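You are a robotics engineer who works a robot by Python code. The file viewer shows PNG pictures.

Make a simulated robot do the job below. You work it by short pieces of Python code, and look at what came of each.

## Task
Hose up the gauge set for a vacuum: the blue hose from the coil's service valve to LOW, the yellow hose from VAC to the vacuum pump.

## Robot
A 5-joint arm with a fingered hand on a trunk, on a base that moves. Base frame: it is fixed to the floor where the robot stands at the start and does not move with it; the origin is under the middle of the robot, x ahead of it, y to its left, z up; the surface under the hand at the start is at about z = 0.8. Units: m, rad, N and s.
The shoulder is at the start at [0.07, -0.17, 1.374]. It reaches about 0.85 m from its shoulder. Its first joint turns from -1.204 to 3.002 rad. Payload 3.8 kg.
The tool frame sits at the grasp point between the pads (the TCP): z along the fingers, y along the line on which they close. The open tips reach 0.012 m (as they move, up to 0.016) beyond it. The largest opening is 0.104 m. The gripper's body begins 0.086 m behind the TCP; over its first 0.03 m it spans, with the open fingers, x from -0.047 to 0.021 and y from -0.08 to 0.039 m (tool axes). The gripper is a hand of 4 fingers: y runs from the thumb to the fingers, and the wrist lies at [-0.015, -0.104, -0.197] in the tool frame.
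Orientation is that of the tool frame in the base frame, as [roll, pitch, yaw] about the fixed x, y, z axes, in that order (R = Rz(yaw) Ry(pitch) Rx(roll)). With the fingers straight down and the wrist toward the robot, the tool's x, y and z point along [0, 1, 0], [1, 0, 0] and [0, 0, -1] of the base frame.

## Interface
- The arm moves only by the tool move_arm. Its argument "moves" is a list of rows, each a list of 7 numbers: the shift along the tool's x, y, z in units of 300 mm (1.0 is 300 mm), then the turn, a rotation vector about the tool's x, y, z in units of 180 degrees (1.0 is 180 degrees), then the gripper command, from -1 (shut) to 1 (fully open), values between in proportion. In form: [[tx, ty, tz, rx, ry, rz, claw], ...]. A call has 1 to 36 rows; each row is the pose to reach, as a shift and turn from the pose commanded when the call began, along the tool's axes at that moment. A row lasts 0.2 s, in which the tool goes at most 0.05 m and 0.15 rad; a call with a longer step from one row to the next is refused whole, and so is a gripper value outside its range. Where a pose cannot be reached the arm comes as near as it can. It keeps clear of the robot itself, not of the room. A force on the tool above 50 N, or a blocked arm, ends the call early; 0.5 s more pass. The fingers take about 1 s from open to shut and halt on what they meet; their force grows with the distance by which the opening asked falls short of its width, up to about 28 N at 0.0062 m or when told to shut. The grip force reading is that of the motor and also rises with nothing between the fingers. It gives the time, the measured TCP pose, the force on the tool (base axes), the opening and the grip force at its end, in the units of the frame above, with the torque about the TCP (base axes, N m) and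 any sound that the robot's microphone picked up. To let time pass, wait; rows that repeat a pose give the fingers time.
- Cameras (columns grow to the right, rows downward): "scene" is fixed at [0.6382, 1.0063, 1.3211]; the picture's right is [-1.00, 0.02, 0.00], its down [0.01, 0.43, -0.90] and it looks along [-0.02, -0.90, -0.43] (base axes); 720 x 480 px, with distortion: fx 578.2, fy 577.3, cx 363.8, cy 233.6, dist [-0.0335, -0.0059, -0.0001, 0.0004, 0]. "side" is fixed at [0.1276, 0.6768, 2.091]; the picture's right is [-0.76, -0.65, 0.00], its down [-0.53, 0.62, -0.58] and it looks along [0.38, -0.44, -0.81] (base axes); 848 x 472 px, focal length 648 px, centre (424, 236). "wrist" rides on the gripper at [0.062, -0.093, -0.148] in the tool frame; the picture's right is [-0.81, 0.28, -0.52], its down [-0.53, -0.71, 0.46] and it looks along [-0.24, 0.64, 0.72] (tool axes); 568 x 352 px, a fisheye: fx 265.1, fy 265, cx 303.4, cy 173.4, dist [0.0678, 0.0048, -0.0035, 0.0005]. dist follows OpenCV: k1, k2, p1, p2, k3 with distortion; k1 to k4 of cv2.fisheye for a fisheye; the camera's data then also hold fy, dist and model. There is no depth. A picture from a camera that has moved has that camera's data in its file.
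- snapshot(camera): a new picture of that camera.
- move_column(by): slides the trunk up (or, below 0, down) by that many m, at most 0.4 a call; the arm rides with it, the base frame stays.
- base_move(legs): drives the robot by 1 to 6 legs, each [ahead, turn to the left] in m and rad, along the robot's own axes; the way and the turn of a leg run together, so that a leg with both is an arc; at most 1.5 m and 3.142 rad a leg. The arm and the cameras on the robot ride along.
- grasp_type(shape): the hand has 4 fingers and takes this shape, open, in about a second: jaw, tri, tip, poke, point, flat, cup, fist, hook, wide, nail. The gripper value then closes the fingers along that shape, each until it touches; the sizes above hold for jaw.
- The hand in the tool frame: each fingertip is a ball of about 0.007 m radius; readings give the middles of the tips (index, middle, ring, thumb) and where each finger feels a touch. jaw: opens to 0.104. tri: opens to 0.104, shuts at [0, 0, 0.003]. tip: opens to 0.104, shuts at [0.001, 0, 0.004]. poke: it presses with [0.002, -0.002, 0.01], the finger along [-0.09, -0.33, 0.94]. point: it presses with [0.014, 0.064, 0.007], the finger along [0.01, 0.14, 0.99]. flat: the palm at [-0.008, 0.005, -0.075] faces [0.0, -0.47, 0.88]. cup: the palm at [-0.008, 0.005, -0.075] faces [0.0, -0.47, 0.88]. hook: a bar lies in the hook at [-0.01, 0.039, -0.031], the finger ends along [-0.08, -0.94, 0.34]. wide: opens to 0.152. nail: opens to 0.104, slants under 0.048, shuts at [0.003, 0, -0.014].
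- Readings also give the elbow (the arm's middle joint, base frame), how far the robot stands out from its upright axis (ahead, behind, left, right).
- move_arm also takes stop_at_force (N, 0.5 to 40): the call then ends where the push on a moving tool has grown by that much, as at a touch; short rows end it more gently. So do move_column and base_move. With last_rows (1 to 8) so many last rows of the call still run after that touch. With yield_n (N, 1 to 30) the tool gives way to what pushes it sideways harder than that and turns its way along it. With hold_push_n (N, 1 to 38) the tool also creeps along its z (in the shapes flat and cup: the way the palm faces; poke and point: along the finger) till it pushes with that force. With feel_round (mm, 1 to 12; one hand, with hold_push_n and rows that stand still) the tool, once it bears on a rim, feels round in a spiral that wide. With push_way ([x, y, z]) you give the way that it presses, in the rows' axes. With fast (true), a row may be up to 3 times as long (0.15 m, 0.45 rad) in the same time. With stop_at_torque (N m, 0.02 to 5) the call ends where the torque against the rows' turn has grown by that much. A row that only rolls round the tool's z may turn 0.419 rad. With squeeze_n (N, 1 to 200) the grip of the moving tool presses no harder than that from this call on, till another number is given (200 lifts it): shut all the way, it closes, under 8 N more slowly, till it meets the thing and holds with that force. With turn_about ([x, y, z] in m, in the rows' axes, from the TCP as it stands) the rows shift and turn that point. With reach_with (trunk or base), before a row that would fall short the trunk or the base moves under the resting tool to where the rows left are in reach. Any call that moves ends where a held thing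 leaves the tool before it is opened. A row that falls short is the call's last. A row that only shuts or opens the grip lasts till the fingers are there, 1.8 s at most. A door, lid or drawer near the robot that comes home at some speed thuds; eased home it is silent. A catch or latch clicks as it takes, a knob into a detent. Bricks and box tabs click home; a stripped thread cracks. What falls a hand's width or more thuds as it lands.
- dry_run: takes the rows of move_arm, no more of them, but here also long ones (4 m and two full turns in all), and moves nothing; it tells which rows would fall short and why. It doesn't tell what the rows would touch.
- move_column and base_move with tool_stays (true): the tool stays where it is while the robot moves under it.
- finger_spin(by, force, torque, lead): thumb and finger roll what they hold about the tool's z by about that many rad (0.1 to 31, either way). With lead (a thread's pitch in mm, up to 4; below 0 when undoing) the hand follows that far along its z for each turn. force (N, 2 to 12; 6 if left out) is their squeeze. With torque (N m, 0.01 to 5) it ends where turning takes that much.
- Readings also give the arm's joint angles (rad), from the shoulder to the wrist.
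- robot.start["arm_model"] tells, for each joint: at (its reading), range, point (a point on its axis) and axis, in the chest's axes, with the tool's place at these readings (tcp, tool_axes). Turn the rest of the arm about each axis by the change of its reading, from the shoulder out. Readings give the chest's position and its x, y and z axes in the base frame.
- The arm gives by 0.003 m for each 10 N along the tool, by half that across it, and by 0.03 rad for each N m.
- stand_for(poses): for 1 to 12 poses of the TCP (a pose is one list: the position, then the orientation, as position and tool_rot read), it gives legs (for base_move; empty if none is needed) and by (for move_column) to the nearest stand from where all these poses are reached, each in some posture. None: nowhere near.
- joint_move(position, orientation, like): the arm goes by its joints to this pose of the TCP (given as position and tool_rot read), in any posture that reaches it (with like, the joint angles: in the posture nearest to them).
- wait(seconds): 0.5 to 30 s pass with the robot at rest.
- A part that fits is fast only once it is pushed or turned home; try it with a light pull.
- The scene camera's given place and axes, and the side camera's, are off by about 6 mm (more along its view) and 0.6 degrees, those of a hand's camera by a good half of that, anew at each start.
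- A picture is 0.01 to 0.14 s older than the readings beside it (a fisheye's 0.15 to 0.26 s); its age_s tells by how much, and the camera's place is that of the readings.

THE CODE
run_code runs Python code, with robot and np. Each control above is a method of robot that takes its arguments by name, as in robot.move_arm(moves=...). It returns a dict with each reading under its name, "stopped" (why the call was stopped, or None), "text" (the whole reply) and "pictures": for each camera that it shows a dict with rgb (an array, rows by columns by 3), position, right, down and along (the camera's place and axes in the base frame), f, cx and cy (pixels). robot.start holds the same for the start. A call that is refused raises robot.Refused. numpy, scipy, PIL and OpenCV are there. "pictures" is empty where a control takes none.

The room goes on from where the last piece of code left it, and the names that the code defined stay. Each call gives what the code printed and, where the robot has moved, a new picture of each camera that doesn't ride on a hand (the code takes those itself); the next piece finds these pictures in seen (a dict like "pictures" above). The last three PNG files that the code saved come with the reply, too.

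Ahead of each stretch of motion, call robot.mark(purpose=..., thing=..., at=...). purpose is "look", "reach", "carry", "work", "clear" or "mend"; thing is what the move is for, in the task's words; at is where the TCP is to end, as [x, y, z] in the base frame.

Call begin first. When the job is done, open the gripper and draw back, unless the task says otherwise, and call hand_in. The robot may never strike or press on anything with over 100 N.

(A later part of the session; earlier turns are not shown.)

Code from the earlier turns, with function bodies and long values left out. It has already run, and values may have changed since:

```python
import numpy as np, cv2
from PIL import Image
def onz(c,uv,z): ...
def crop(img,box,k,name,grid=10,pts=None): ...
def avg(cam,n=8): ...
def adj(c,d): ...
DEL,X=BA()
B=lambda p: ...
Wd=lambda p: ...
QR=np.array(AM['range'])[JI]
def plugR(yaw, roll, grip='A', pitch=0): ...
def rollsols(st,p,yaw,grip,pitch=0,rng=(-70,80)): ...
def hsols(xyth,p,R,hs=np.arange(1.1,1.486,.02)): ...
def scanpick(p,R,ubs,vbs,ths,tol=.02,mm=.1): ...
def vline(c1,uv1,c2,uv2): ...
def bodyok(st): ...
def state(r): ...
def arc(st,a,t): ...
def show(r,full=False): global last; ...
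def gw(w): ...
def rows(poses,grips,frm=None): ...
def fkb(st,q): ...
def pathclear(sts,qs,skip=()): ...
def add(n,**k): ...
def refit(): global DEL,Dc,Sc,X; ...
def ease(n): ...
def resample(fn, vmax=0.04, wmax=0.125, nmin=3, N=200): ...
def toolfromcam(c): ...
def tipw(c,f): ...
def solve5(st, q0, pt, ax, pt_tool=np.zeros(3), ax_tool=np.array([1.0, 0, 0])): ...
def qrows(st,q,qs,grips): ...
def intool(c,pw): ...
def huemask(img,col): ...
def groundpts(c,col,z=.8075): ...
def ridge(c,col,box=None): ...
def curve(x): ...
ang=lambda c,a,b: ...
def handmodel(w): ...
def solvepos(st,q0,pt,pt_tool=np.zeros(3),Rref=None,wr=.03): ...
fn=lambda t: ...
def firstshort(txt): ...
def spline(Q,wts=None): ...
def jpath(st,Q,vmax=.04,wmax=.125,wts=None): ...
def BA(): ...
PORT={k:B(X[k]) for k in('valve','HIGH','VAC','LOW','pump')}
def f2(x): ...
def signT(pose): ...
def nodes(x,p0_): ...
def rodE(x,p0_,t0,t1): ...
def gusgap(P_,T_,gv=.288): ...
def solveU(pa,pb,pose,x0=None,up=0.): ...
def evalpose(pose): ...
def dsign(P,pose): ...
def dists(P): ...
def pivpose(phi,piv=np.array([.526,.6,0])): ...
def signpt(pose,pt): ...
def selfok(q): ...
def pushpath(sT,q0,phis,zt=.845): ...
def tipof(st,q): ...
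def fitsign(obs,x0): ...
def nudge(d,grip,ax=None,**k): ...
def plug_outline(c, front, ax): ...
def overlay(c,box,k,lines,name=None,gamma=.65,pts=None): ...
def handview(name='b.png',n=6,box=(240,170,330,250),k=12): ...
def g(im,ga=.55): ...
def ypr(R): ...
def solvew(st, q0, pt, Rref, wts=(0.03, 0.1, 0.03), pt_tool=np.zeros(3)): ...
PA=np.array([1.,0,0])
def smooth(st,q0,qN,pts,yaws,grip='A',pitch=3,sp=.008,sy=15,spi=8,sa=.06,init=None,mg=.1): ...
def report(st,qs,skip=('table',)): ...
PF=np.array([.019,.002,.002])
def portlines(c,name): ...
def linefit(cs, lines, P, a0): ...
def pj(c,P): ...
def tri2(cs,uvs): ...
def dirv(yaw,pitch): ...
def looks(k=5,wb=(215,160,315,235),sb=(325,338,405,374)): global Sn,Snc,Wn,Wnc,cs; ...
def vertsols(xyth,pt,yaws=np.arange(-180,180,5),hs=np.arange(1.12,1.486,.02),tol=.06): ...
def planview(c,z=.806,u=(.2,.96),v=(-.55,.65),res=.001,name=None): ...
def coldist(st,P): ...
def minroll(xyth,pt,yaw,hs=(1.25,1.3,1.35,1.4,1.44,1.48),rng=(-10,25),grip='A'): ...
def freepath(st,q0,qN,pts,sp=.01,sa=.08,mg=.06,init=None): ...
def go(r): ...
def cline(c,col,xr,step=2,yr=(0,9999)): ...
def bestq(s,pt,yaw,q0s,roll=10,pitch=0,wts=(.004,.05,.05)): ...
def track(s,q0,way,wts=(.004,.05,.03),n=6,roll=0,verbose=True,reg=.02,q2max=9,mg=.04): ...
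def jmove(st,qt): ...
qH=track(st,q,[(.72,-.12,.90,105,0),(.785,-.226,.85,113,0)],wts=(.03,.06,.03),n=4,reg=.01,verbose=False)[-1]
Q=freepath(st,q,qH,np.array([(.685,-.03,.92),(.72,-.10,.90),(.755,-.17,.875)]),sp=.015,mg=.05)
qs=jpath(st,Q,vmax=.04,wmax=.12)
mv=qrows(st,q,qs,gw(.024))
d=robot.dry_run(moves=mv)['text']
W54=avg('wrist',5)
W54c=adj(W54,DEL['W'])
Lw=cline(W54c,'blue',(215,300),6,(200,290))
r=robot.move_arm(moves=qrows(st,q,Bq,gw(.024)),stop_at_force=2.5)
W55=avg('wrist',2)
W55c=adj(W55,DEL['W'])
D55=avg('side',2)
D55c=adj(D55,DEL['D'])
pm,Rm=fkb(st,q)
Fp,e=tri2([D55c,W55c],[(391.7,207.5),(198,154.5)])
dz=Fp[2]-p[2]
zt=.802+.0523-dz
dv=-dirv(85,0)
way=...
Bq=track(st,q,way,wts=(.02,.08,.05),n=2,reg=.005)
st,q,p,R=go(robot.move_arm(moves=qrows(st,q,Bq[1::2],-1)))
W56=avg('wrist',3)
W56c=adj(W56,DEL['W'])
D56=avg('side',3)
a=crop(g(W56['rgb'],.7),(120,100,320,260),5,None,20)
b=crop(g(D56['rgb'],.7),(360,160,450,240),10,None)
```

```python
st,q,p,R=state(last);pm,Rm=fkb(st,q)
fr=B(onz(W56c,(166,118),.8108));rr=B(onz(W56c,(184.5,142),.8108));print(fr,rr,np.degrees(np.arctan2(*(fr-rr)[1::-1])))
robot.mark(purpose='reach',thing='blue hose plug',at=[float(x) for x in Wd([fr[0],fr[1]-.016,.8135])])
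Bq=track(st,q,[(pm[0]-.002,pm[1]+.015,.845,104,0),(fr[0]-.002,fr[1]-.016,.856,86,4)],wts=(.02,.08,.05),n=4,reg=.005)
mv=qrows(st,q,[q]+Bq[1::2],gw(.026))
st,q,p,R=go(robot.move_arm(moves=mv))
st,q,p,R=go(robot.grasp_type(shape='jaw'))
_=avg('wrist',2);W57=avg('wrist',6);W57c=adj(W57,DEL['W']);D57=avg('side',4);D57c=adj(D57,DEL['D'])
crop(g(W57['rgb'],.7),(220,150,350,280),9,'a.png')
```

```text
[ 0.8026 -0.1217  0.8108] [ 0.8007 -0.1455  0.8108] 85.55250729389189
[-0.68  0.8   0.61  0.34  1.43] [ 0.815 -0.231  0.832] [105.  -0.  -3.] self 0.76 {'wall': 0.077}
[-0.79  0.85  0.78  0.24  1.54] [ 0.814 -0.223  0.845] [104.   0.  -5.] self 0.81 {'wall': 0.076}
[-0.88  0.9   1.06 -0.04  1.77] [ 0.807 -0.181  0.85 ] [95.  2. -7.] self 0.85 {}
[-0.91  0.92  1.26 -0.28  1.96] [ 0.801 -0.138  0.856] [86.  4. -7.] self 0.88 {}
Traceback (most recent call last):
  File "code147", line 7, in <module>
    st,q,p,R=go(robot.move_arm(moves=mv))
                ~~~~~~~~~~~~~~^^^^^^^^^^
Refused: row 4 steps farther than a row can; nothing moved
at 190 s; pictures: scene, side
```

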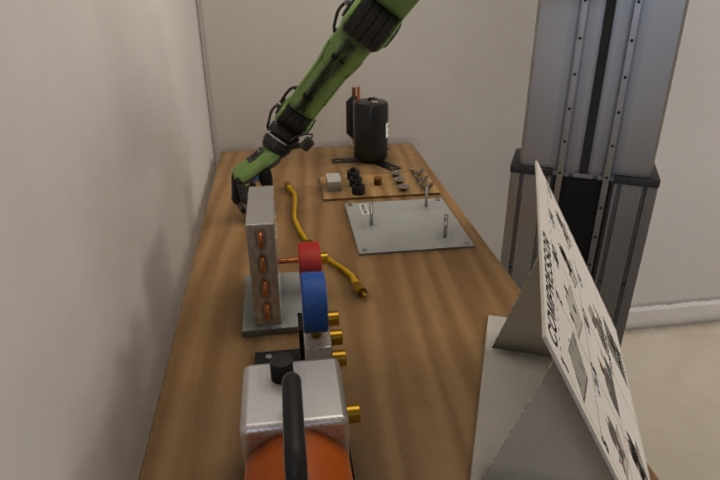

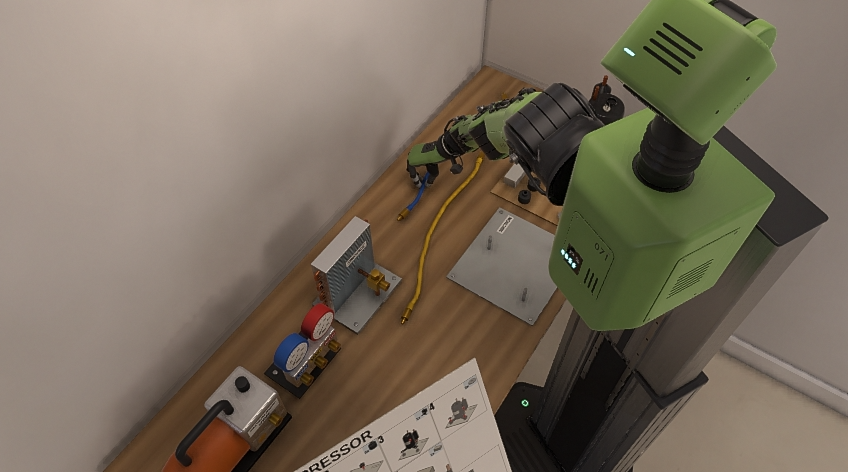

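```python
mv=qrows(st,q,[q,Bq[0],Bq[1],Bq[3],Bq[4],Bq[5],Bq[6],Bq[7]],gw(.026))
st,q,p,R=go(robot.move_arm(moves=mv));assert abs(q-Bq[-1]).max()<.08
st,q,p,R=go(robot.grasp_type(shape='jaw'))
_=avg('wrist',2);W57=avg('wrist',6);W57c=adj(W57,DEL['W']);D57=avg('side',4);D57c=adj(D57,DEL['D'])
crop(g(W57['rgb'],.7),(220,150,350,280),9,'a.png')
```

```text
t 192.7 stopped None | base [0.2303 0.0526] hd 62.9 h 1.4617 q [-0.894  0.913  1.25  -0.276  1.948]
  tcp [ 0.8014 -0.1359  0.8542] x [0.078  0.9946 0.0689] y [ 0.9911 -0.0699 -0.1131] F [-0.2868  0.1333  0.1   ] M [-0.042  -0.0153 -0.03  ] w 0.0245 gf 0.0
   fingertips: [[0.0101, 0.0204, 0.0033], [-0.0092, 0.02, 0.0039], [-0.025, -0.0071, -0.0562], [-0.0006, -0.0209, 0.0028]]
   joints allow a turn about the tool's z of: [0.0, 0.0]
   stops so far: 1
t 193.6 stopped None | base [0.2303 0.0517] hd 62.9 h 1.4617 q [-0.897  0.916  1.25  -0.271  1.95 ]
  tcp [ 0.8025 -0.138   0.8555] x [0.076  0.9947 0.0699] y [ 0.9911 -0.0676 -0.1151] F [-1.2577  0.4452 -0.3   ] M [-0.0341  0.0542 -0.01  ] w 0.0954 gf 0.1
   fingertips: [[0.006, 0.0588, 0.0031], [-0.011, 0.058, 0.0038], [-0.0272, 0.0519, 0.0021], [0.0001, -0.0579, 0.0017]]
   stops so far: 1
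at 195 s; pictures: scene, side, a.png
```

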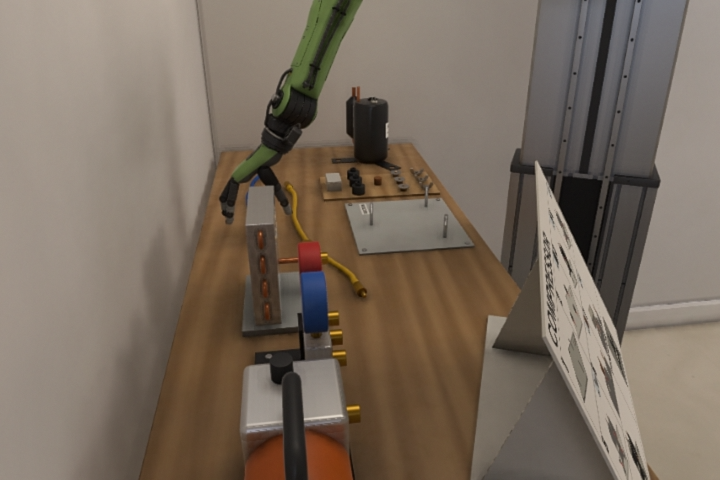

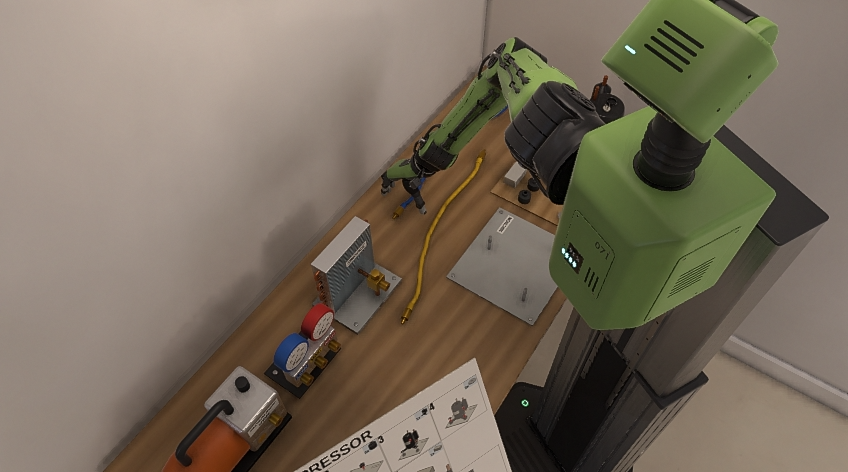

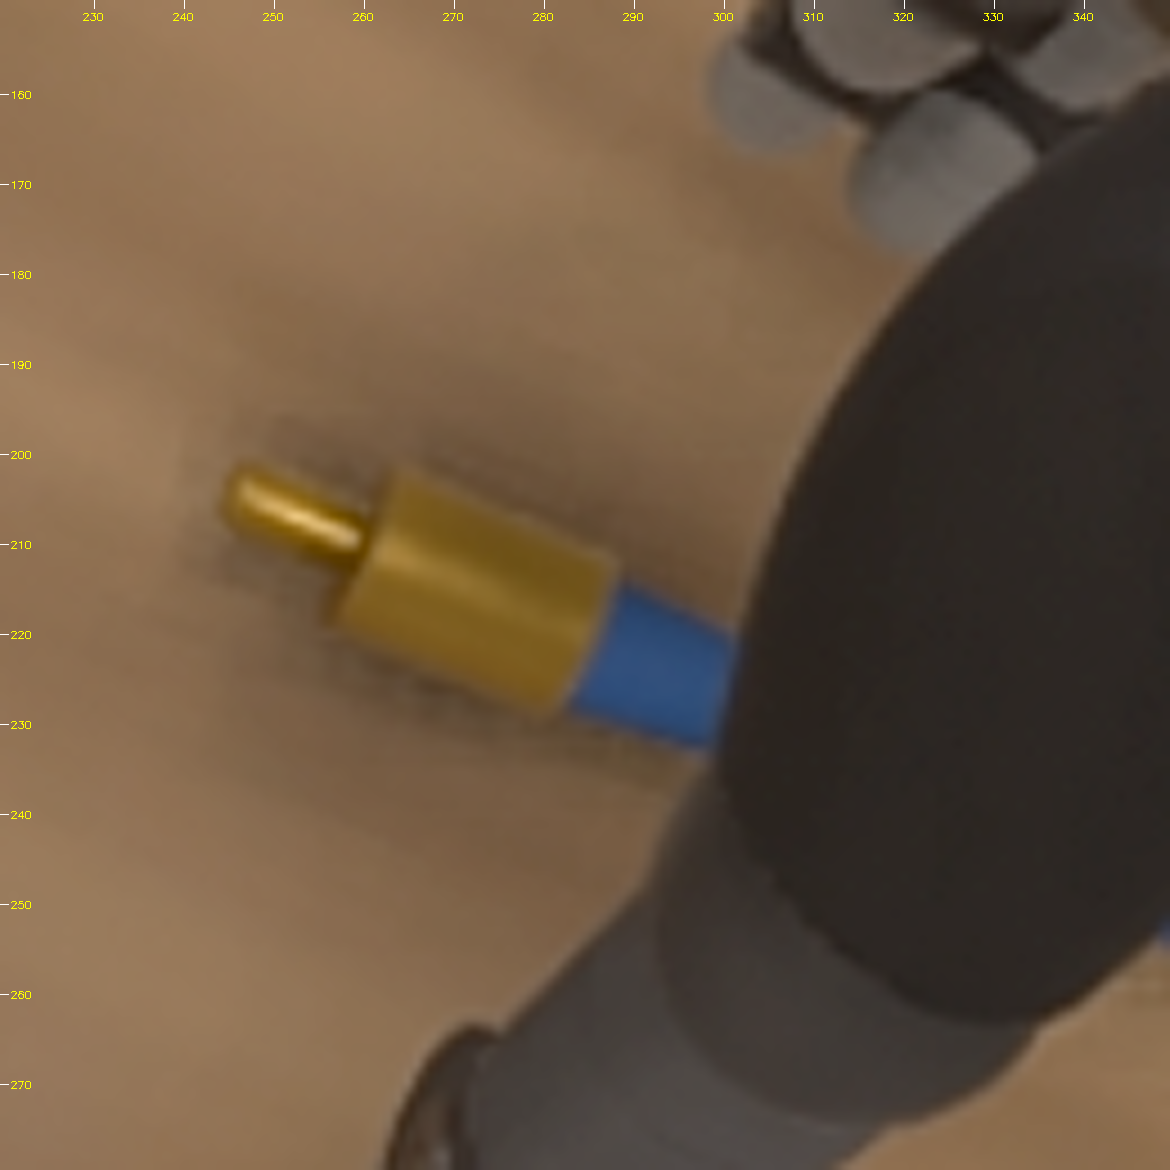

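```python
st,q,p,R=state(last);pm,Rm=fkb(st,q)
pc_,Rc_=toolfromcam(W57);print('tool by camera data',B(pc_),'reading',p,'model',pm)
fr=B(onz(W57c,(260.2,210.5),.8108));rr=B(onz(W57c,(284.3,220.2),.8108));tp=B(onz(W57c,(244.5,204),.8108))
yawp=np.degrees(np.arctan2(*(tp-rr)[1::-1]));print(fr,rr,tp,yawp)
overlay(W57c,(230,185,320,245),13,plug_outline(W57c,Wd(fr),Wd(dirv(yawp,0))),'a.png')
offc=pm-B(pc_)
tg=fr-dirv(yawp,0)*.0195+offc;tg[2]=.8135
for h in(1.40,1.43,1.4617,1.48):
    s=(*st[:3],h);x=solvew(s,q,tg,plugR(np.radians(yawp),np.radians(-1),'A',np.radians(5)),wts=(.05,.05,.03));print(h,end=' ');report(s,[x])
```

```text
tool by camera data [ 0.8014 -0.1363  0.8553] reading [ 0.8025 -0.138   0.8555] model [ 0.8016 -0.1383  0.8556]
[ 0.8139 -0.1188  0.8108] [ 0.8152 -0.1421  0.8108] [ 0.813  -0.1041  0.8108] 93.32426279312264
1.4 [-0.96  1.    1.29 -0.28  1.98] [ 0.815 -0.14   0.813] [89.  2. -6.] self 0.95 {'wall': 0.076}
1.43 [-0.81  0.88  1.12 -0.15  1.79] [ 0.815 -0.14   0.813] [92.  4. -5.] self 0.84 {'wall': 0.077}
1.4617 [-0.66  0.78  0.91 -0.01  1.62] [ 0.815 -0.14   0.813] [94.  5. -3.] self 0.74 {'wall': 0.077}
1.48 [-0.56  0.72  0.76  0.07  1.53] [ 0.815 -0.14   0.813] [94.  5. -2.] self 0.69 {'wall': 0.078}
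at 195 s; pictures: a.png
```

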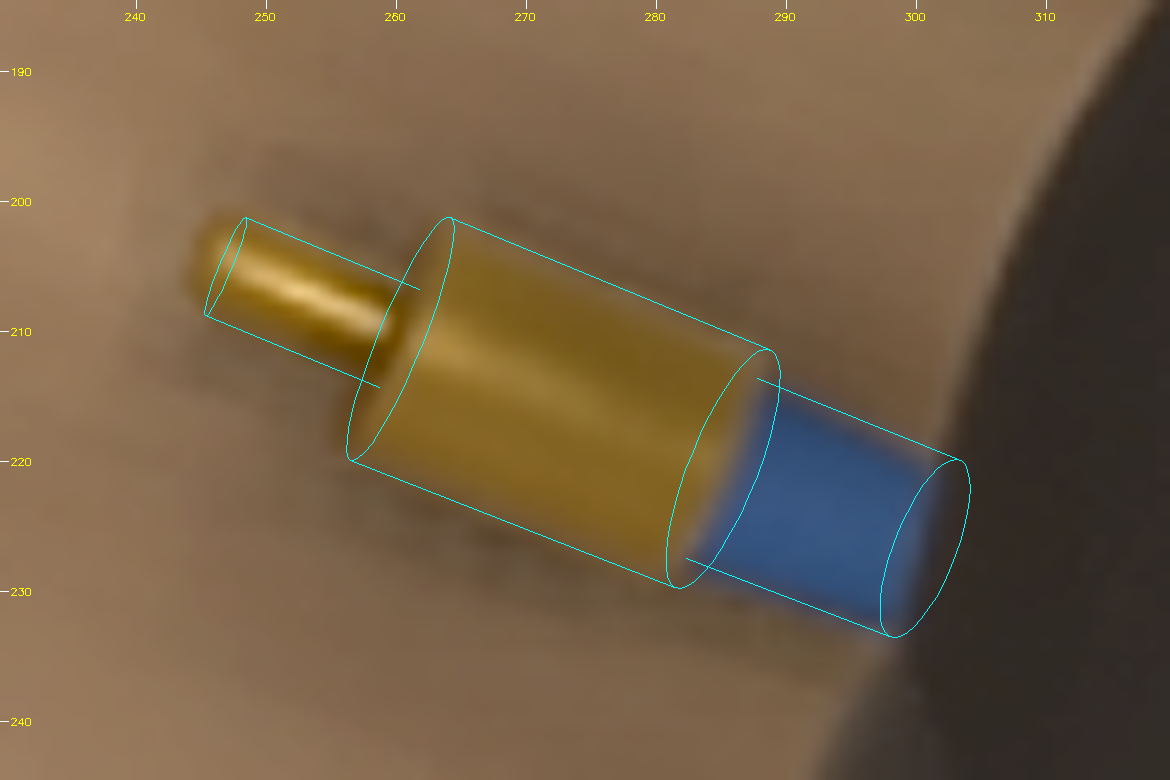

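```python
for h in(1.4617,1.48):
  for wts in((.1,.1,.02),(.1,.1,.05)):
    s=(*st[:3],h);x=solvew(s,q,tg,plugR(np.radians(yawp),np.radians(-1),'A',np.radians(2.5)),wts=wts);print(h,wts,end=' ');print(x.round(2),ypr(fkb(s,x)[1]).round(1))
for leg in((0,-3),(-.03,0),(-.05,0)):
    s=arc(st,leg[0],np.radians(leg[1]));x=solvew(s,q,tg,plugR(np.radians(yawp),np.radians(-1),'A',np.radians(2.5)),wts=(.1,.1,.1));print(leg,x.round(2),ypr(fkb(s,x)[1]).round(1),[(round(np.degrees(r0)),qq.round(2)) for br,r0,qq in rollsols(s,PORT['LOW']-[.017,0,0],np.radians(-4),'A')])
```

```text
1.4617 (0.1, 0.1, 0.02) [-0.67  0.78  1.   -0.2   1.7 ] [87.2  2.1 -3.6]
1.4617 (0.1, 0.1, 0.05) [-0.67  0.78  0.95 -0.09  1.61] [93.5  2.4 -3.5]
1.48 (0.1, 0.1, 0.02) [-0.53  0.72  0.68  0.21  1.34] [105.4   3.   -0.5]
1.48 (0.1, 0.1, 0.05) [-0.57  0.73  0.81  0.    1.51] [94.4  2.8 -2.6]
(0, -3) [-0.62  0.77  0.98 -0.11  1.54] [93.5  2.6 -2.2] [(26, array([ 0.3 ,  0.09,  1.18, -1.64,  2.65]))]
(-0.03, 0) [-0.61  0.78  0.97 -0.15  1.58] [93.4  2.5 -2.1] [(23, array([ 0.42,  0.12,  0.98, -1.63,  2.68]))]
(-0.05, 0) [-0.57  0.77  0.98 -0.18  1.56] [93.4  2.5 -1.1] [(24, array([ 0.49,  0.12,  0.87, -1.57,  2.67]))]
at 195 s; pictures: none, as the robot has not moved
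```

```python
print(state(last))
print(fr,tg,yawp)
```

```text
((np.float64(0.230328452561515), np.float64(0.05165814495912467), np.float64(1.0974205206741758), np.float64(1.4616999999999998)), array([-0.897,  0.916,  1.25 , -0.271,  1.95 ]), array([ 0.8025, -0.138 ,  0.8555]), array([[ 0.076 ,  0.9911, -0.1097],
       [ 0.9947, -0.0676,  0.0781],
       [ 0.0699, -0.1151, -0.9909]]))
[ 0.8139 -0.1188  0.8108] [ 0.8151 -0.1402  0.8135] 93.32426279312264
at 195 s; pictures: none, as the robot has not moved
```

```python
from PIL import Image
Sn=avg('scene',4);Dn=avg('side',4);Wn=avg('wrist',4)
def sv(a,n,k=2): Image.fromarray(np.clip(a,0,255).astype(np.uint8)).resize((a.shape[1]*k,a.shape[0]*k),Image.LANCZOS).save(n)
sv(g(Sn['rgb'],.7),'a.png');sv(g(Dn['rgb'],.8),'b.png');sv(g(Wn['rgb'],.7),'c.png')
```

```text
at 198 s; pictures: a.png, b.png, c.png
```

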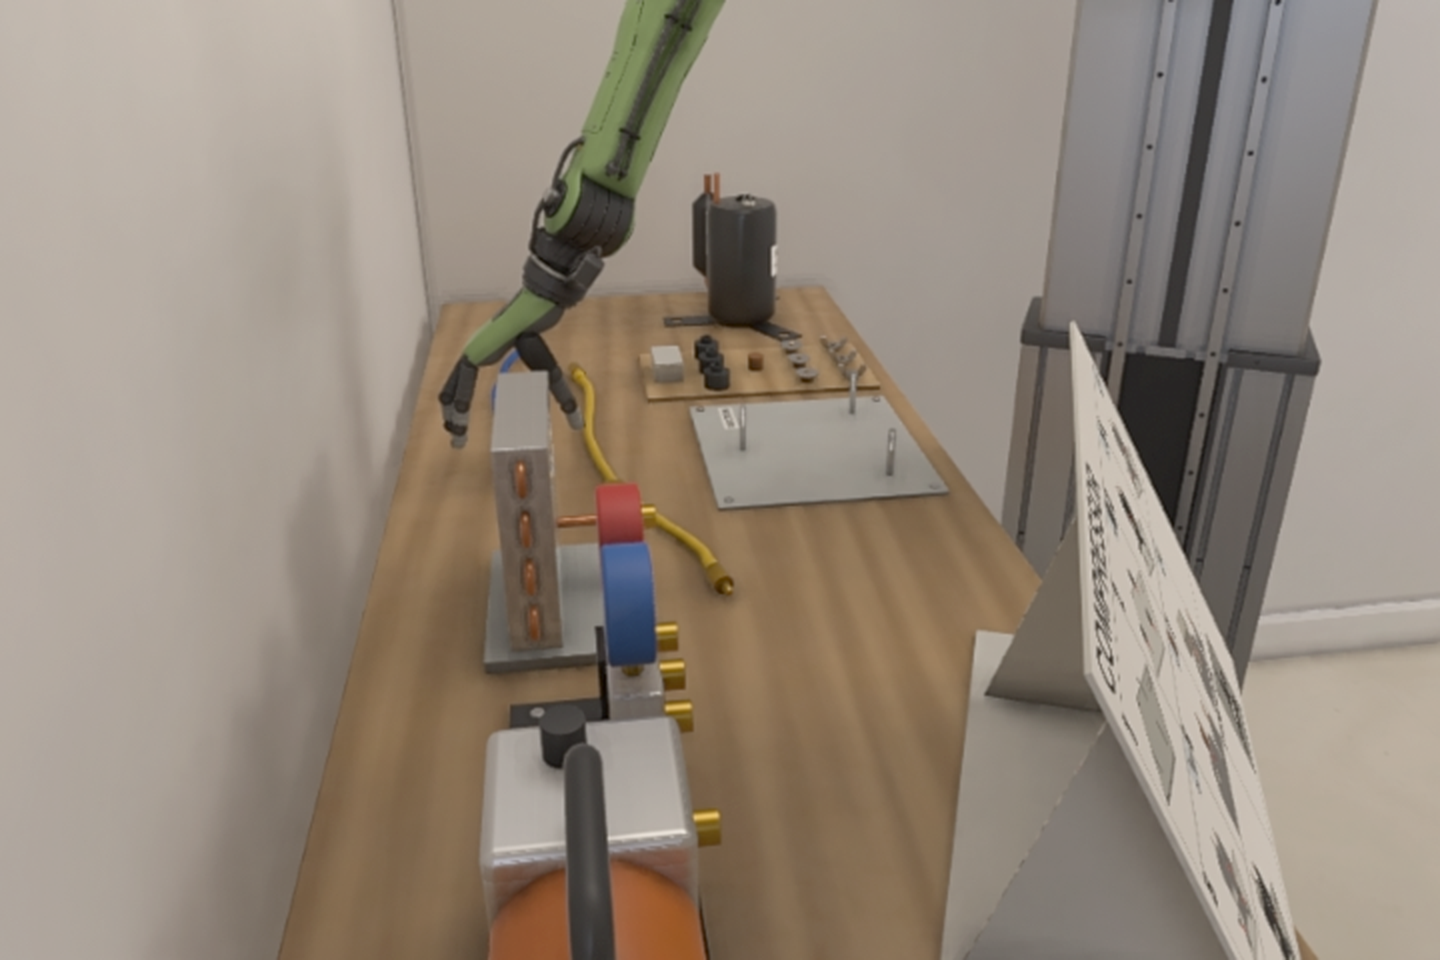

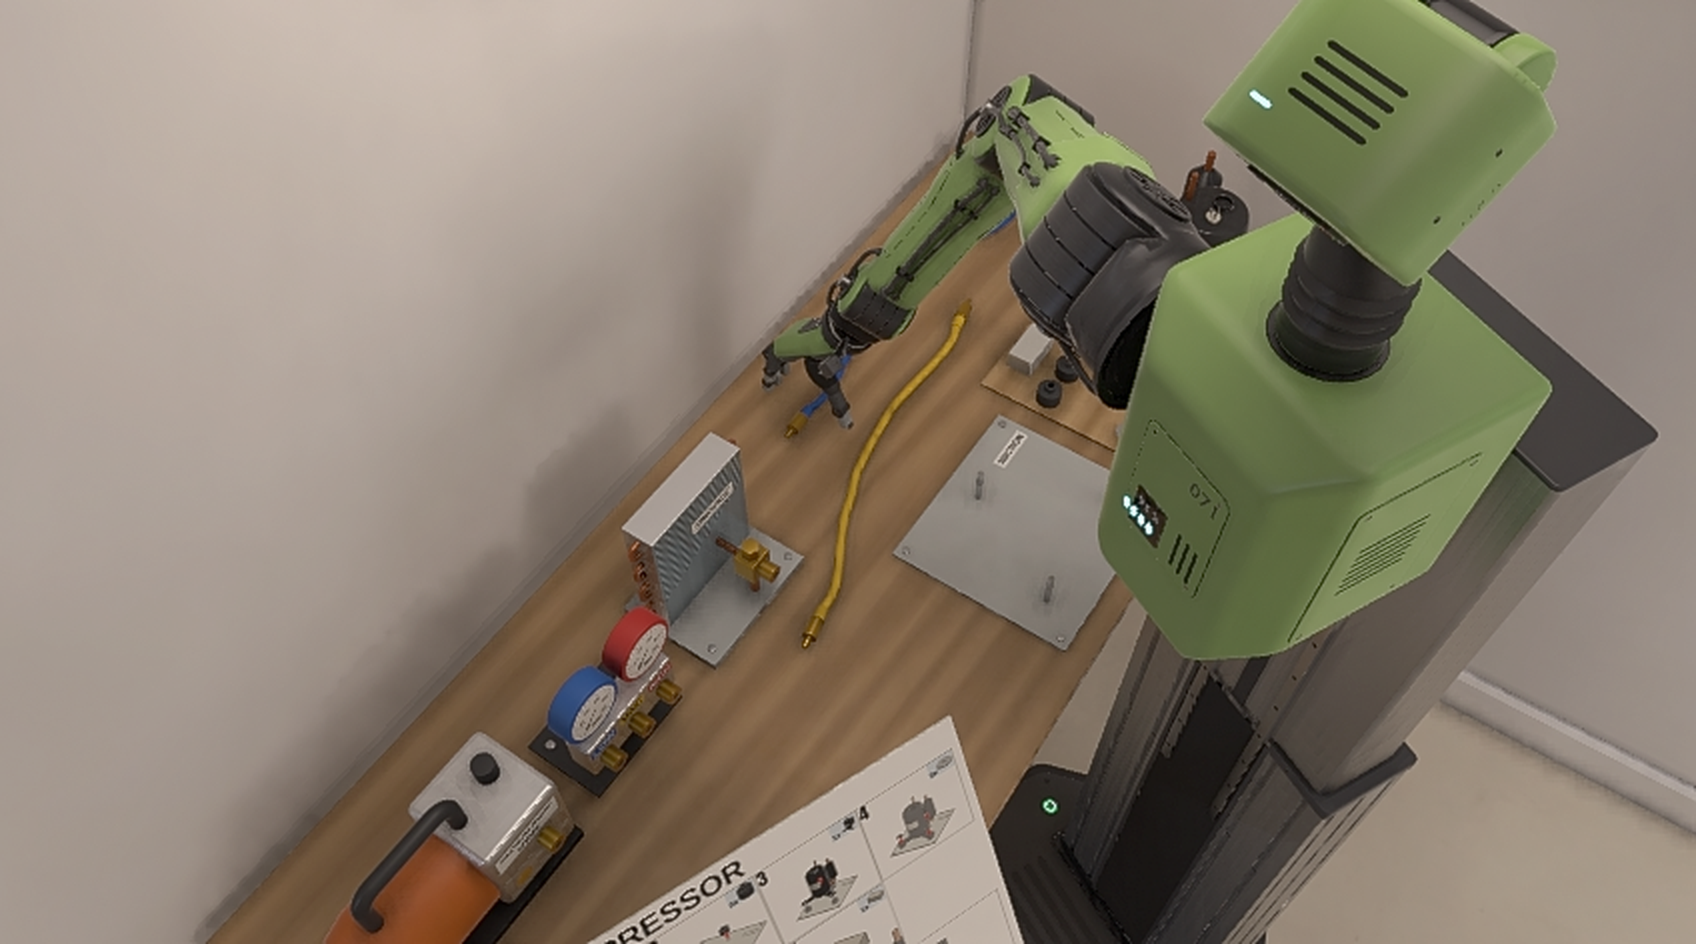

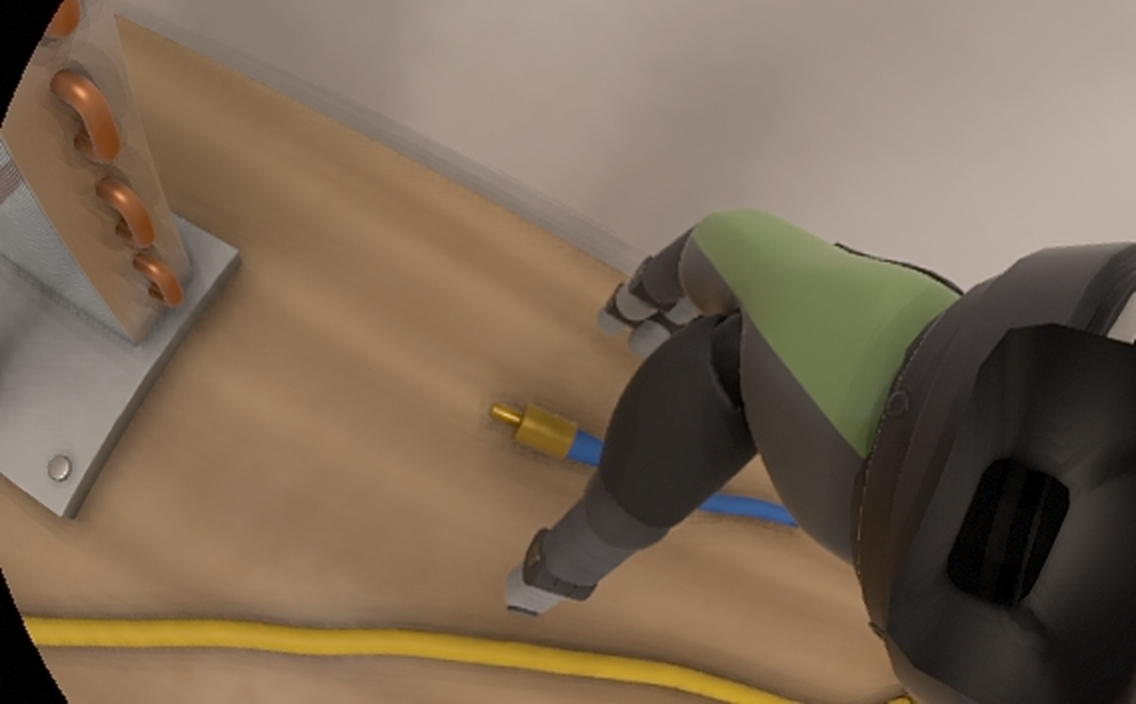

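```python
st,q,p,R=state(last)
print(QR)
print(PF,PA)
for back in [0,.03,.05,.08,.1,.12]:
  for h in [1.4617,1.48]:
    s=list(arc(st,-back,0));s[3]=h;s=tuple(s)
    qq=solvew(s,q,tg,plugR(np.radians(yawp),np.radians(-1),'A',np.radians(2.5)),wts=(.03,.1,.1))
    p1,R1=fkb(s,qq)
    print(back,h,qq.round(2),ypr(R1).round(1),(p1-tg).round(4),round(selfok(qq),2))
```

```text
[[-1.1519  2.9671]
 [-0.4014  2.5656]
 [ 0.0349  2.5133]
 [-2.0071  2.0071]
 [-3.002   3.002 ]]
[0.019 0.002 0.002] [1. 0. 0.]
0 1.4617 [-0.67  0.78  0.95 -0.09  1.61] [93.4  2.5 -3.5] [ 0.  0. -0.] 0.74
0 1.48 [-0.57  0.73  0.82 -0.02  1.53] [93.4  2.5 -2.8] [ 0. -0. -0.] 0.69
0.03 1.4617 [-0.61  0.78  0.97 -0.15  1.58] [93.4  2.5 -2.1] [ 0.  0. -0.] 0.74
0.03 1.48 [-0.52  0.73  0.84 -0.08  1.5 ] [93.4  2.5 -1.6] [ 0.  0. -0.] 0.69
0.05 1.4617 [-0.57  0.77  0.98 -0.18  1.56] [93.4  2.5 -1.1] [ 0.  0. -0.] 0.74
0.05 1.48 [-0.49  0.72  0.85 -0.11  1.48] [93.4  2.5 -0.8] [ 0.  0. -0.] 0.69
0.08 1.4617 [-0.51  0.76  0.97 -0.23  1.52] [93.4  2.5  0.3] [ 0.  0. -0.] 0.73
0.08 1.48 [-0.42  0.71  0.84 -0.16  1.44] [93.4  2.5  0.4] [ 0.  0. -0.] 0.71
0.1 1.4617 [-0.46  0.75  0.97 -0.25  1.48] [93.4  2.5  1.1] [-0. -0.  0.] 0.72
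0.1 1.48 [-0.37  0.7   0.83 -0.18  1.41] [93.4  2.5  1.1] [-0.  0.  0.] 0.74
0.12 1.4617 [-0.4   0.74  0.95 -0.28  1.45] [93.4  2.5  1.9] [-0. -0. -0.] 0.75
0.12 1.48 [-0.32  0.69  0.81 -0.2   1.38] [93.4  2.5  1.8] [-0.  0. -0.] 0.77
at 198 s; pictures: none, as the robot has not moved
```

```python
for back in [0,.05,.08,.1]:
  for h in [1.4617,1.43,1.48]:
    s=list(arc(st,-back,0));s[3]=h;s=tuple(s)
    for du in [-.06,-.018]:
        o=rollsols(s,PORT['LOW']+[du,0,0],0,'A',0)
        print(back,h,du,[(b,round(np.degrees(r)),qq.round(2),round(selfok(qq),2),pathclear([s],[qq],skip=('table',))) for b,r,qq in o])
```

```text
0 1.4617 -0.06 [(0, 28, array([ 0.18,  0.08,  1.35, -1.67,  2.65]), np.float64(0.22), {'sign': 0.072, 'gauge': 0.051, 'pump': 0.078})]
0 1.4617 -0.018 [(0, 23, array([ 0.3 ,  0.13,  1.17, -1.69,  2.62]), np.float64(0.27), {'gauge': 0.016, 'pump': 0.046})]
0 1.43 -0.06 [(0, 27, array([ 0.17,  0.08,  1.47, -1.79,  2.65]), np.float64(0.22), {'sign': 0.067, 'gauge': 0.051, 'pump': 0.078})]
0 1.43 -0.018 [(0, 22, array([ 0.29,  0.13,  1.29, -1.81,  2.61]), np.float64(0.27), {'gauge': 0.016, 'pump': 0.046})]
0 1.48 -0.06 [(0, 28, array([ 0.18,  0.07,  1.28, -1.6 ,  2.65]), np.float64(0.21), {'sign': 0.078, 'gauge': 0.05, 'pump': 0.078})]
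0 1.48 -0.018 [(0, 23, array([ 0.31,  0.12,  1.09, -1.61,  2.62]), np.float64(0.26), {'gauge': 0.016, 'pump': 0.046})]
0.05 1.4617 -0.06 [(0, 29, array([ 0.33,  0.07,  1.14, -1.59,  2.64]), np.float64(0.21), {'sign': 0.077, 'gauge': 0.05, 'pump': 0.079})]
0.05 1.4617 -0.018 [(0, 25, array([ 0.47,  0.12,  0.91, -1.56,  2.6 ]), np.float64(0.26), {'gauge': 0.016, 'pump': 0.046})]
0.05 1.43 -0.06 [(0, 29, array([ 0.32,  0.07,  1.27, -1.72,  2.64]), np.float64(0.21), {'sign': 0.068, 'gauge': 0.05, 'pump': 0.079})]
0.05 1.43 -0.018 [(0, 24, array([ 0.45,  0.13,  1.06, -1.7 ,  2.6 ]), np.float64(0.27), {'gauge': 0.016, 'pump': 0.046})]
0.05 1.48 -0.06 [(0, 29, array([ 0.34,  0.07,  1.05, -1.51,  2.64]), np.float64(0.21), {'gauge': 0.05, 'pump': 0.079})]
0.05 1.48 -0.018 [(0, 25, array([ 0.49,  0.12,  0.81, -1.48,  2.6 ]), np.float64(0.26), {'gauge': 0.016, 'pump': 0.046})]
0.08 1.4617 -0.06 [(0, 30, array([ 0.43,  0.07,  0.97, -1.52,  2.64]), np.float64(0.21), {'gauge': 0.05, 'pump': 0.079})]
0.08 1.4617 -0.018 [(0, 26, array([ 0.59,  0.12,  0.7 , -1.46,  2.6 ]), np.float64(0.29), {'gauge': 0.016, 'pump': 0.046})]
0.08 1.43 -0.06 [(0, 29, array([ 0.41,  0.07,  1.12, -1.65,  2.64]), np.float64(0.21), {'sign': 0.071, 'gauge': 0.05, 'pump': 0.079})]
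0.08 1.43 -0.018 [(0, 26, array([ 0.55,  0.12,  0.89, -1.61,  2.6 ]), np.float64(0.28), {'gauge': 0.016, 'pump': 0.046})]
0.08 1.48 -0.06 [(0, 30, array([ 0.45,  0.07,  0.87, -1.44,  2.64]), np.float64(0.21), {'gauge': 0.05, 'pump': 0.079})]
0.08 1.48 -0.018 [(0, 27, array([ 0.63,  0.11,  0.56, -1.34,  2.59]), np.float64(0.31), {'gauge': 0.016, 'pump': 0.046})]
0.1 1.4617 -0.06 [(0, 30, array([ 0.51,  0.07,  0.84, -1.46,  2.63]), np.float64(0.21), {'gauge': 0.05, 'pump': 0.079})]
0.1 1.4617 -0.018 [(0, 27, array([ 0.69,  0.12,  0.51, -1.34,  2.59]), np.float64(0.33), {'gauge': 0.016, 'pump': 0.046})]
0.1 1.43 -0.06 [(0, 30, array([ 0.48,  0.07,  1.01, -1.6 ,  2.63]), np.float64(0.21), {'sign': 0.075, 'gauge': 0.05, 'pump': 0.079})]
0.1 1.43 -0.018 [(0, 26, array([ 0.63,  0.12,  0.74, -1.53,  2.59]), np.float64(0.31), {'gauge': 0.016, 'pump': 0.046})]
0.1 1.48 -0.06 [(0, 30, array([ 0.54,  0.07,  0.72, -1.37,  2.63]), np.float64(0.22), {'gauge': 0.05, 'pump': 0.079})]
0.1 1.48 -0.018 []
at 198 s; pictures: none, as the robot has not moved
```

```python
robot.mark(purpose='reach',thing='blue hose plug',at=[float(x) for x in Wd(tg)])
r=robot.base_move(legs=[[-.07,0.]],tool_stays=True)
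st,q,p,R=show(r);print(ypr(R))
c,cc=handview(box=(225,175,325,245))
```

```text
t 199.1 stopped None | base [0.2258 0.0446] hd 62.9 h 1.4628 q [-0.892  0.918  1.26  -0.284  1.95 ]
  tcp [ 0.7998 -0.1387  0.8558] x [0.073  0.9947 0.0719] y [ 0.9918 -0.0648 -0.1101] F [ 0.8515  0.4062 -0.2   ] M [-0.0298  0.0034  0.    ] w 0.0959 gf 0.1
   fingertips: [[0.006, 0.0588, 0.0031], [-0.0106, 0.0584, 0.0037], [-0.0282, 0.0591, 0.0006], [-0.0009, -0.0586, 0.0022]]
   stops so far: 1
   cut short: leg 1
[85.8035  4.1253 -6.32  ]
at 200 s; pictures: scene, side, b.png
```

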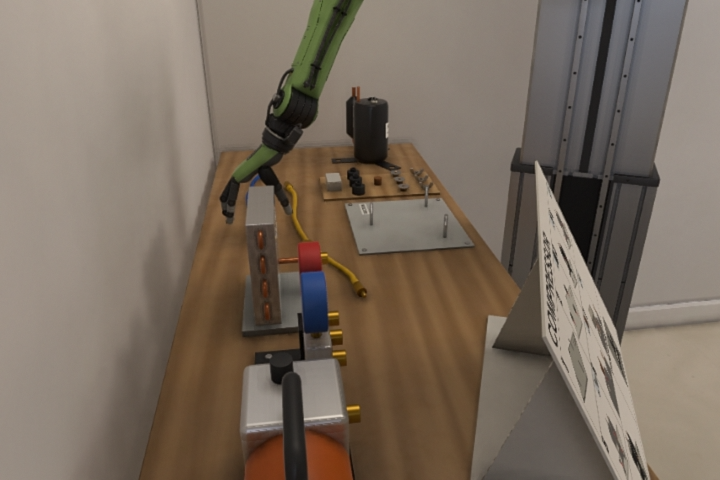

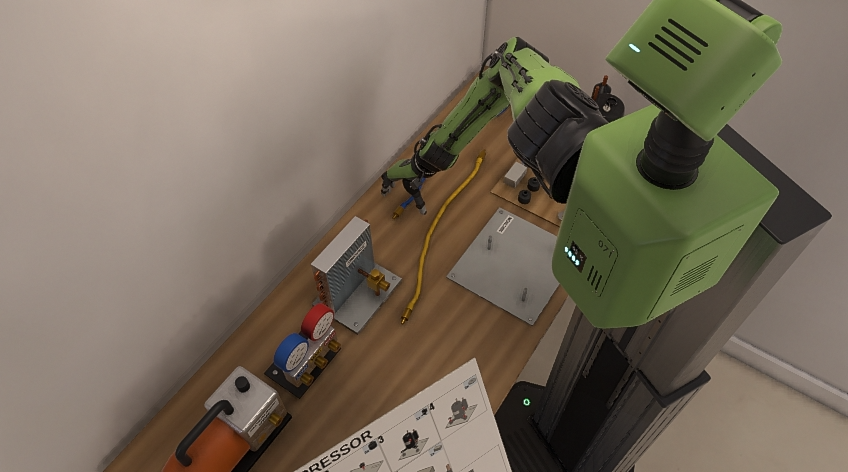

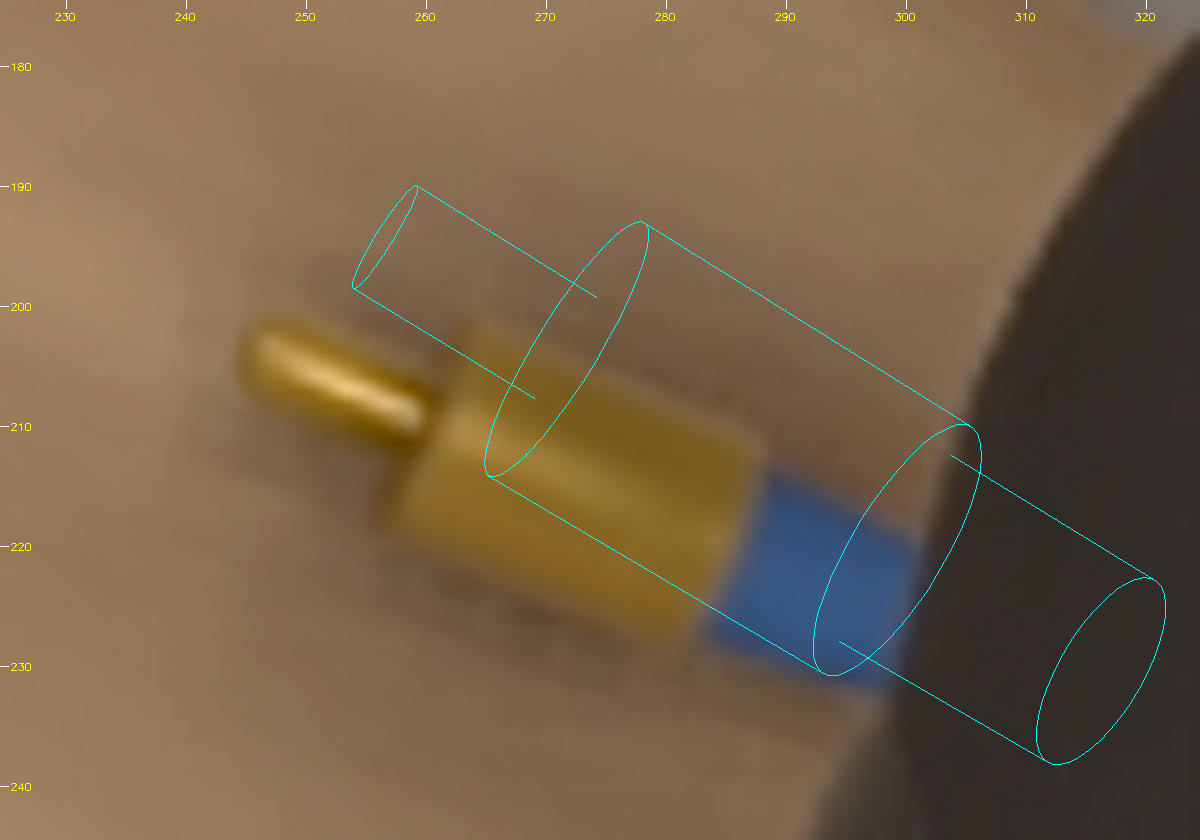

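```python
r=robot.base_move(legs=[[-.062,0.]])
st,q,p,R=go(r);print(ypr(R))
c=avg('wrist',2);c=avg('wrist',6);cc=adj(c,DEL['W'])
ax=dirv(yawp,0)
L=plug_outline(cc,Wd(fr),Wd(ax));m=np.vstack(L).mean(0);print(m)
box=(int(m[0]-40),int(m[1]-30),int(m[0]+40),int(m[1]+30))
overlay(cc,box,14,L,'b.png');
```

```text
t 203.6 stopped None | base [ 0.2013 -0.0045] hd 62.9 h 1.4623 q [-0.892  0.918  1.258 -0.283  1.95 ]
  tcp [ 0.7745 -0.1911  0.857 ] x [0.074  0.9947 0.0709] y [ 0.9915 -0.0658 -0.1121] F [ 0.0994 -0.0113 -0.3   ] M [-0.0474  0.0255 -0.03  ] w 0.0959 gf 0.0
   fingertips: [[0.006, 0.0588, 0.0031], [-0.0106, 0.0584, 0.0037], [-0.0282, 0.0591, 0.0006], [-0.0009, -0.0586, 0.0022]]
   stops so far: 1
[85.7462  4.068  -6.4348]
[229.348  161.9882]
at 204 s; pictures: scene, side, b.png
```

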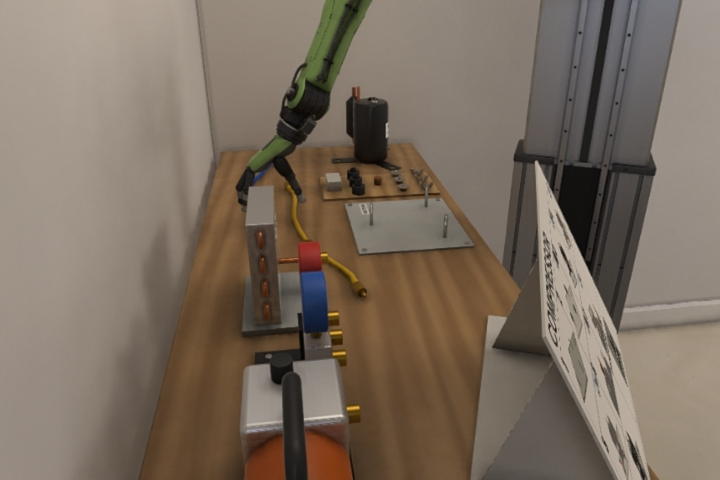

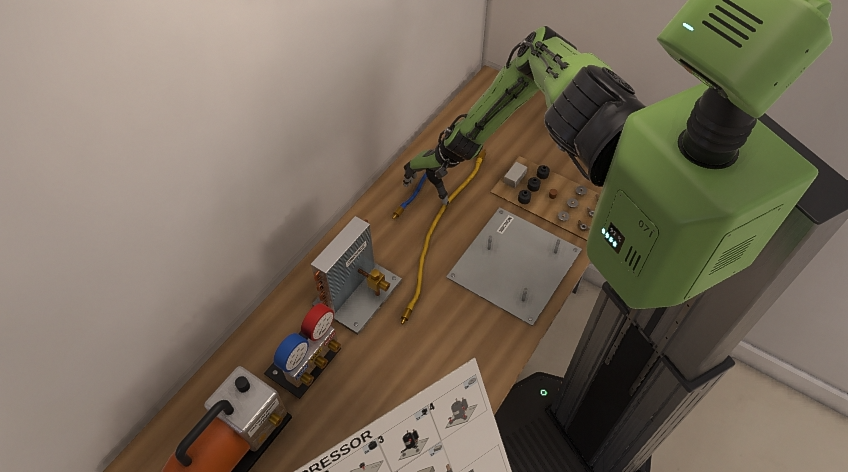

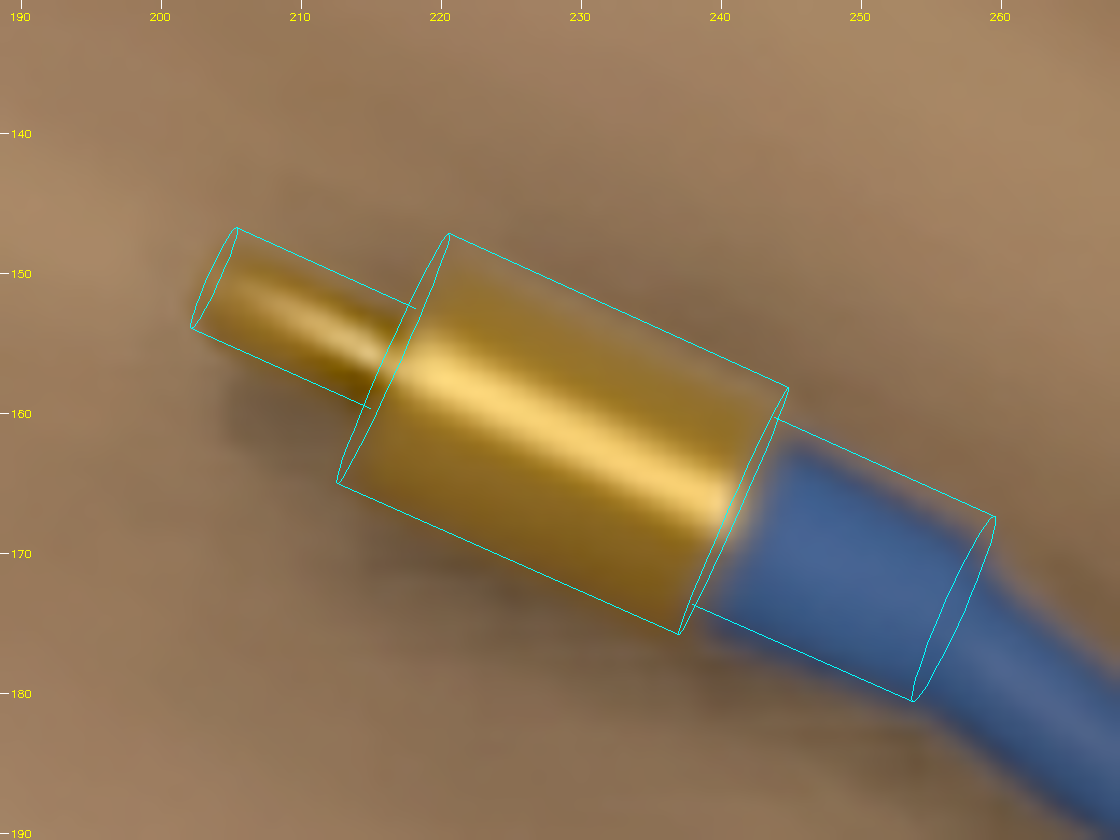

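```python
st,q,p,R=state(last)
pm,Rm=fkb(st,q);print('model-measured',pm-p)
qs=track(st,q,[(0.803,-0.152,0.85,91,3),(tg[0]-.001,tg[1]-.001,0.832,yawp,2.5),(tg[0],tg[1],0.8165,yawp,2.5)],wts=(.01,.1,.06),n=2,roll=0,reg=.002,verbose=False)
report(st,qs)
gr=[gw(w) for w in (.08,.062,.046,.036,.034,.034)]
r=robot.move_arm(moves=qrows(st,q,qs,gr))
st,q,p,R=go(r);print(ypr(R),fkb(st,q)[0],q-qs[-1])
c,cc=handview()
pc_,Rc_=toolfromcam(c);print(pc_,B(pc_))
```

```text
model-measured [-0.0001  0.0011 -0.0001]
[-0.82  0.9   1.24 -0.3   1.86] [ 0.789 -0.171  0.853] [88.  4. -4.] self 0.86 {}
[-0.75  0.88  1.21 -0.31  1.76] [ 0.803 -0.152  0.85 ] [91.  3. -2.] self 0.84 {}
[-0.69  0.85  1.15 -0.28  1.69] [ 0.809 -0.147  0.841] [92.  3. -2.] self 0.81 {}
[-0.63  0.82  1.09 -0.25  1.62] [ 0.814 -0.141  0.832] [93.  2. -1.] self 0.78 {'wall': 0.08}
[-0.59  0.79  1.04 -0.23  1.58] [ 0.815 -0.141  0.824] [93.  2. -1.] self 0.76 {'wall': 0.08}
[-0.55  0.77  0.99 -0.21  1.55] [ 0.815 -0.14   0.817] [93.  2. -1.] self 0.74 {'wall': 0.079}
t 208.1 stopped None | base [ 0.2006 -0.0072] hd 62.9 h 1.4612 q [-0.555  0.773  0.991 -0.204  1.55 ]
  tcp [ 0.8152 -0.1416  0.8168] x [-0.0607  0.9971  0.047 ] y [ 0.9981  0.0612 -0.0096] F [ 0.8313  1.113  -0.6   ] M [0.0221 0.0176 0.01  ] w 0.0342 gf 0.0
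   fingertips: [[0.0061, 0.023, 0.0031], [-0.0111, 0.0227, 0.0039], [-0.0269, 0.0249, -0.0003], [0.0002, -0.0238, 0.0032]]
   joints allow a turn about the tool's z of: [0.175, 0.0]
   stops so far: 1
[93.4811  2.6929 -0.549 ] [ 0.8149 -0.1421  0.8159] [-0.0003  0.0012 -0.0001  0.0047 -0.0005]
[ 0.8248 -0.0487  0.8146] [ 0.814  -0.1417  0.8146]
at 208 s; pictures: scene, side, b.png
```

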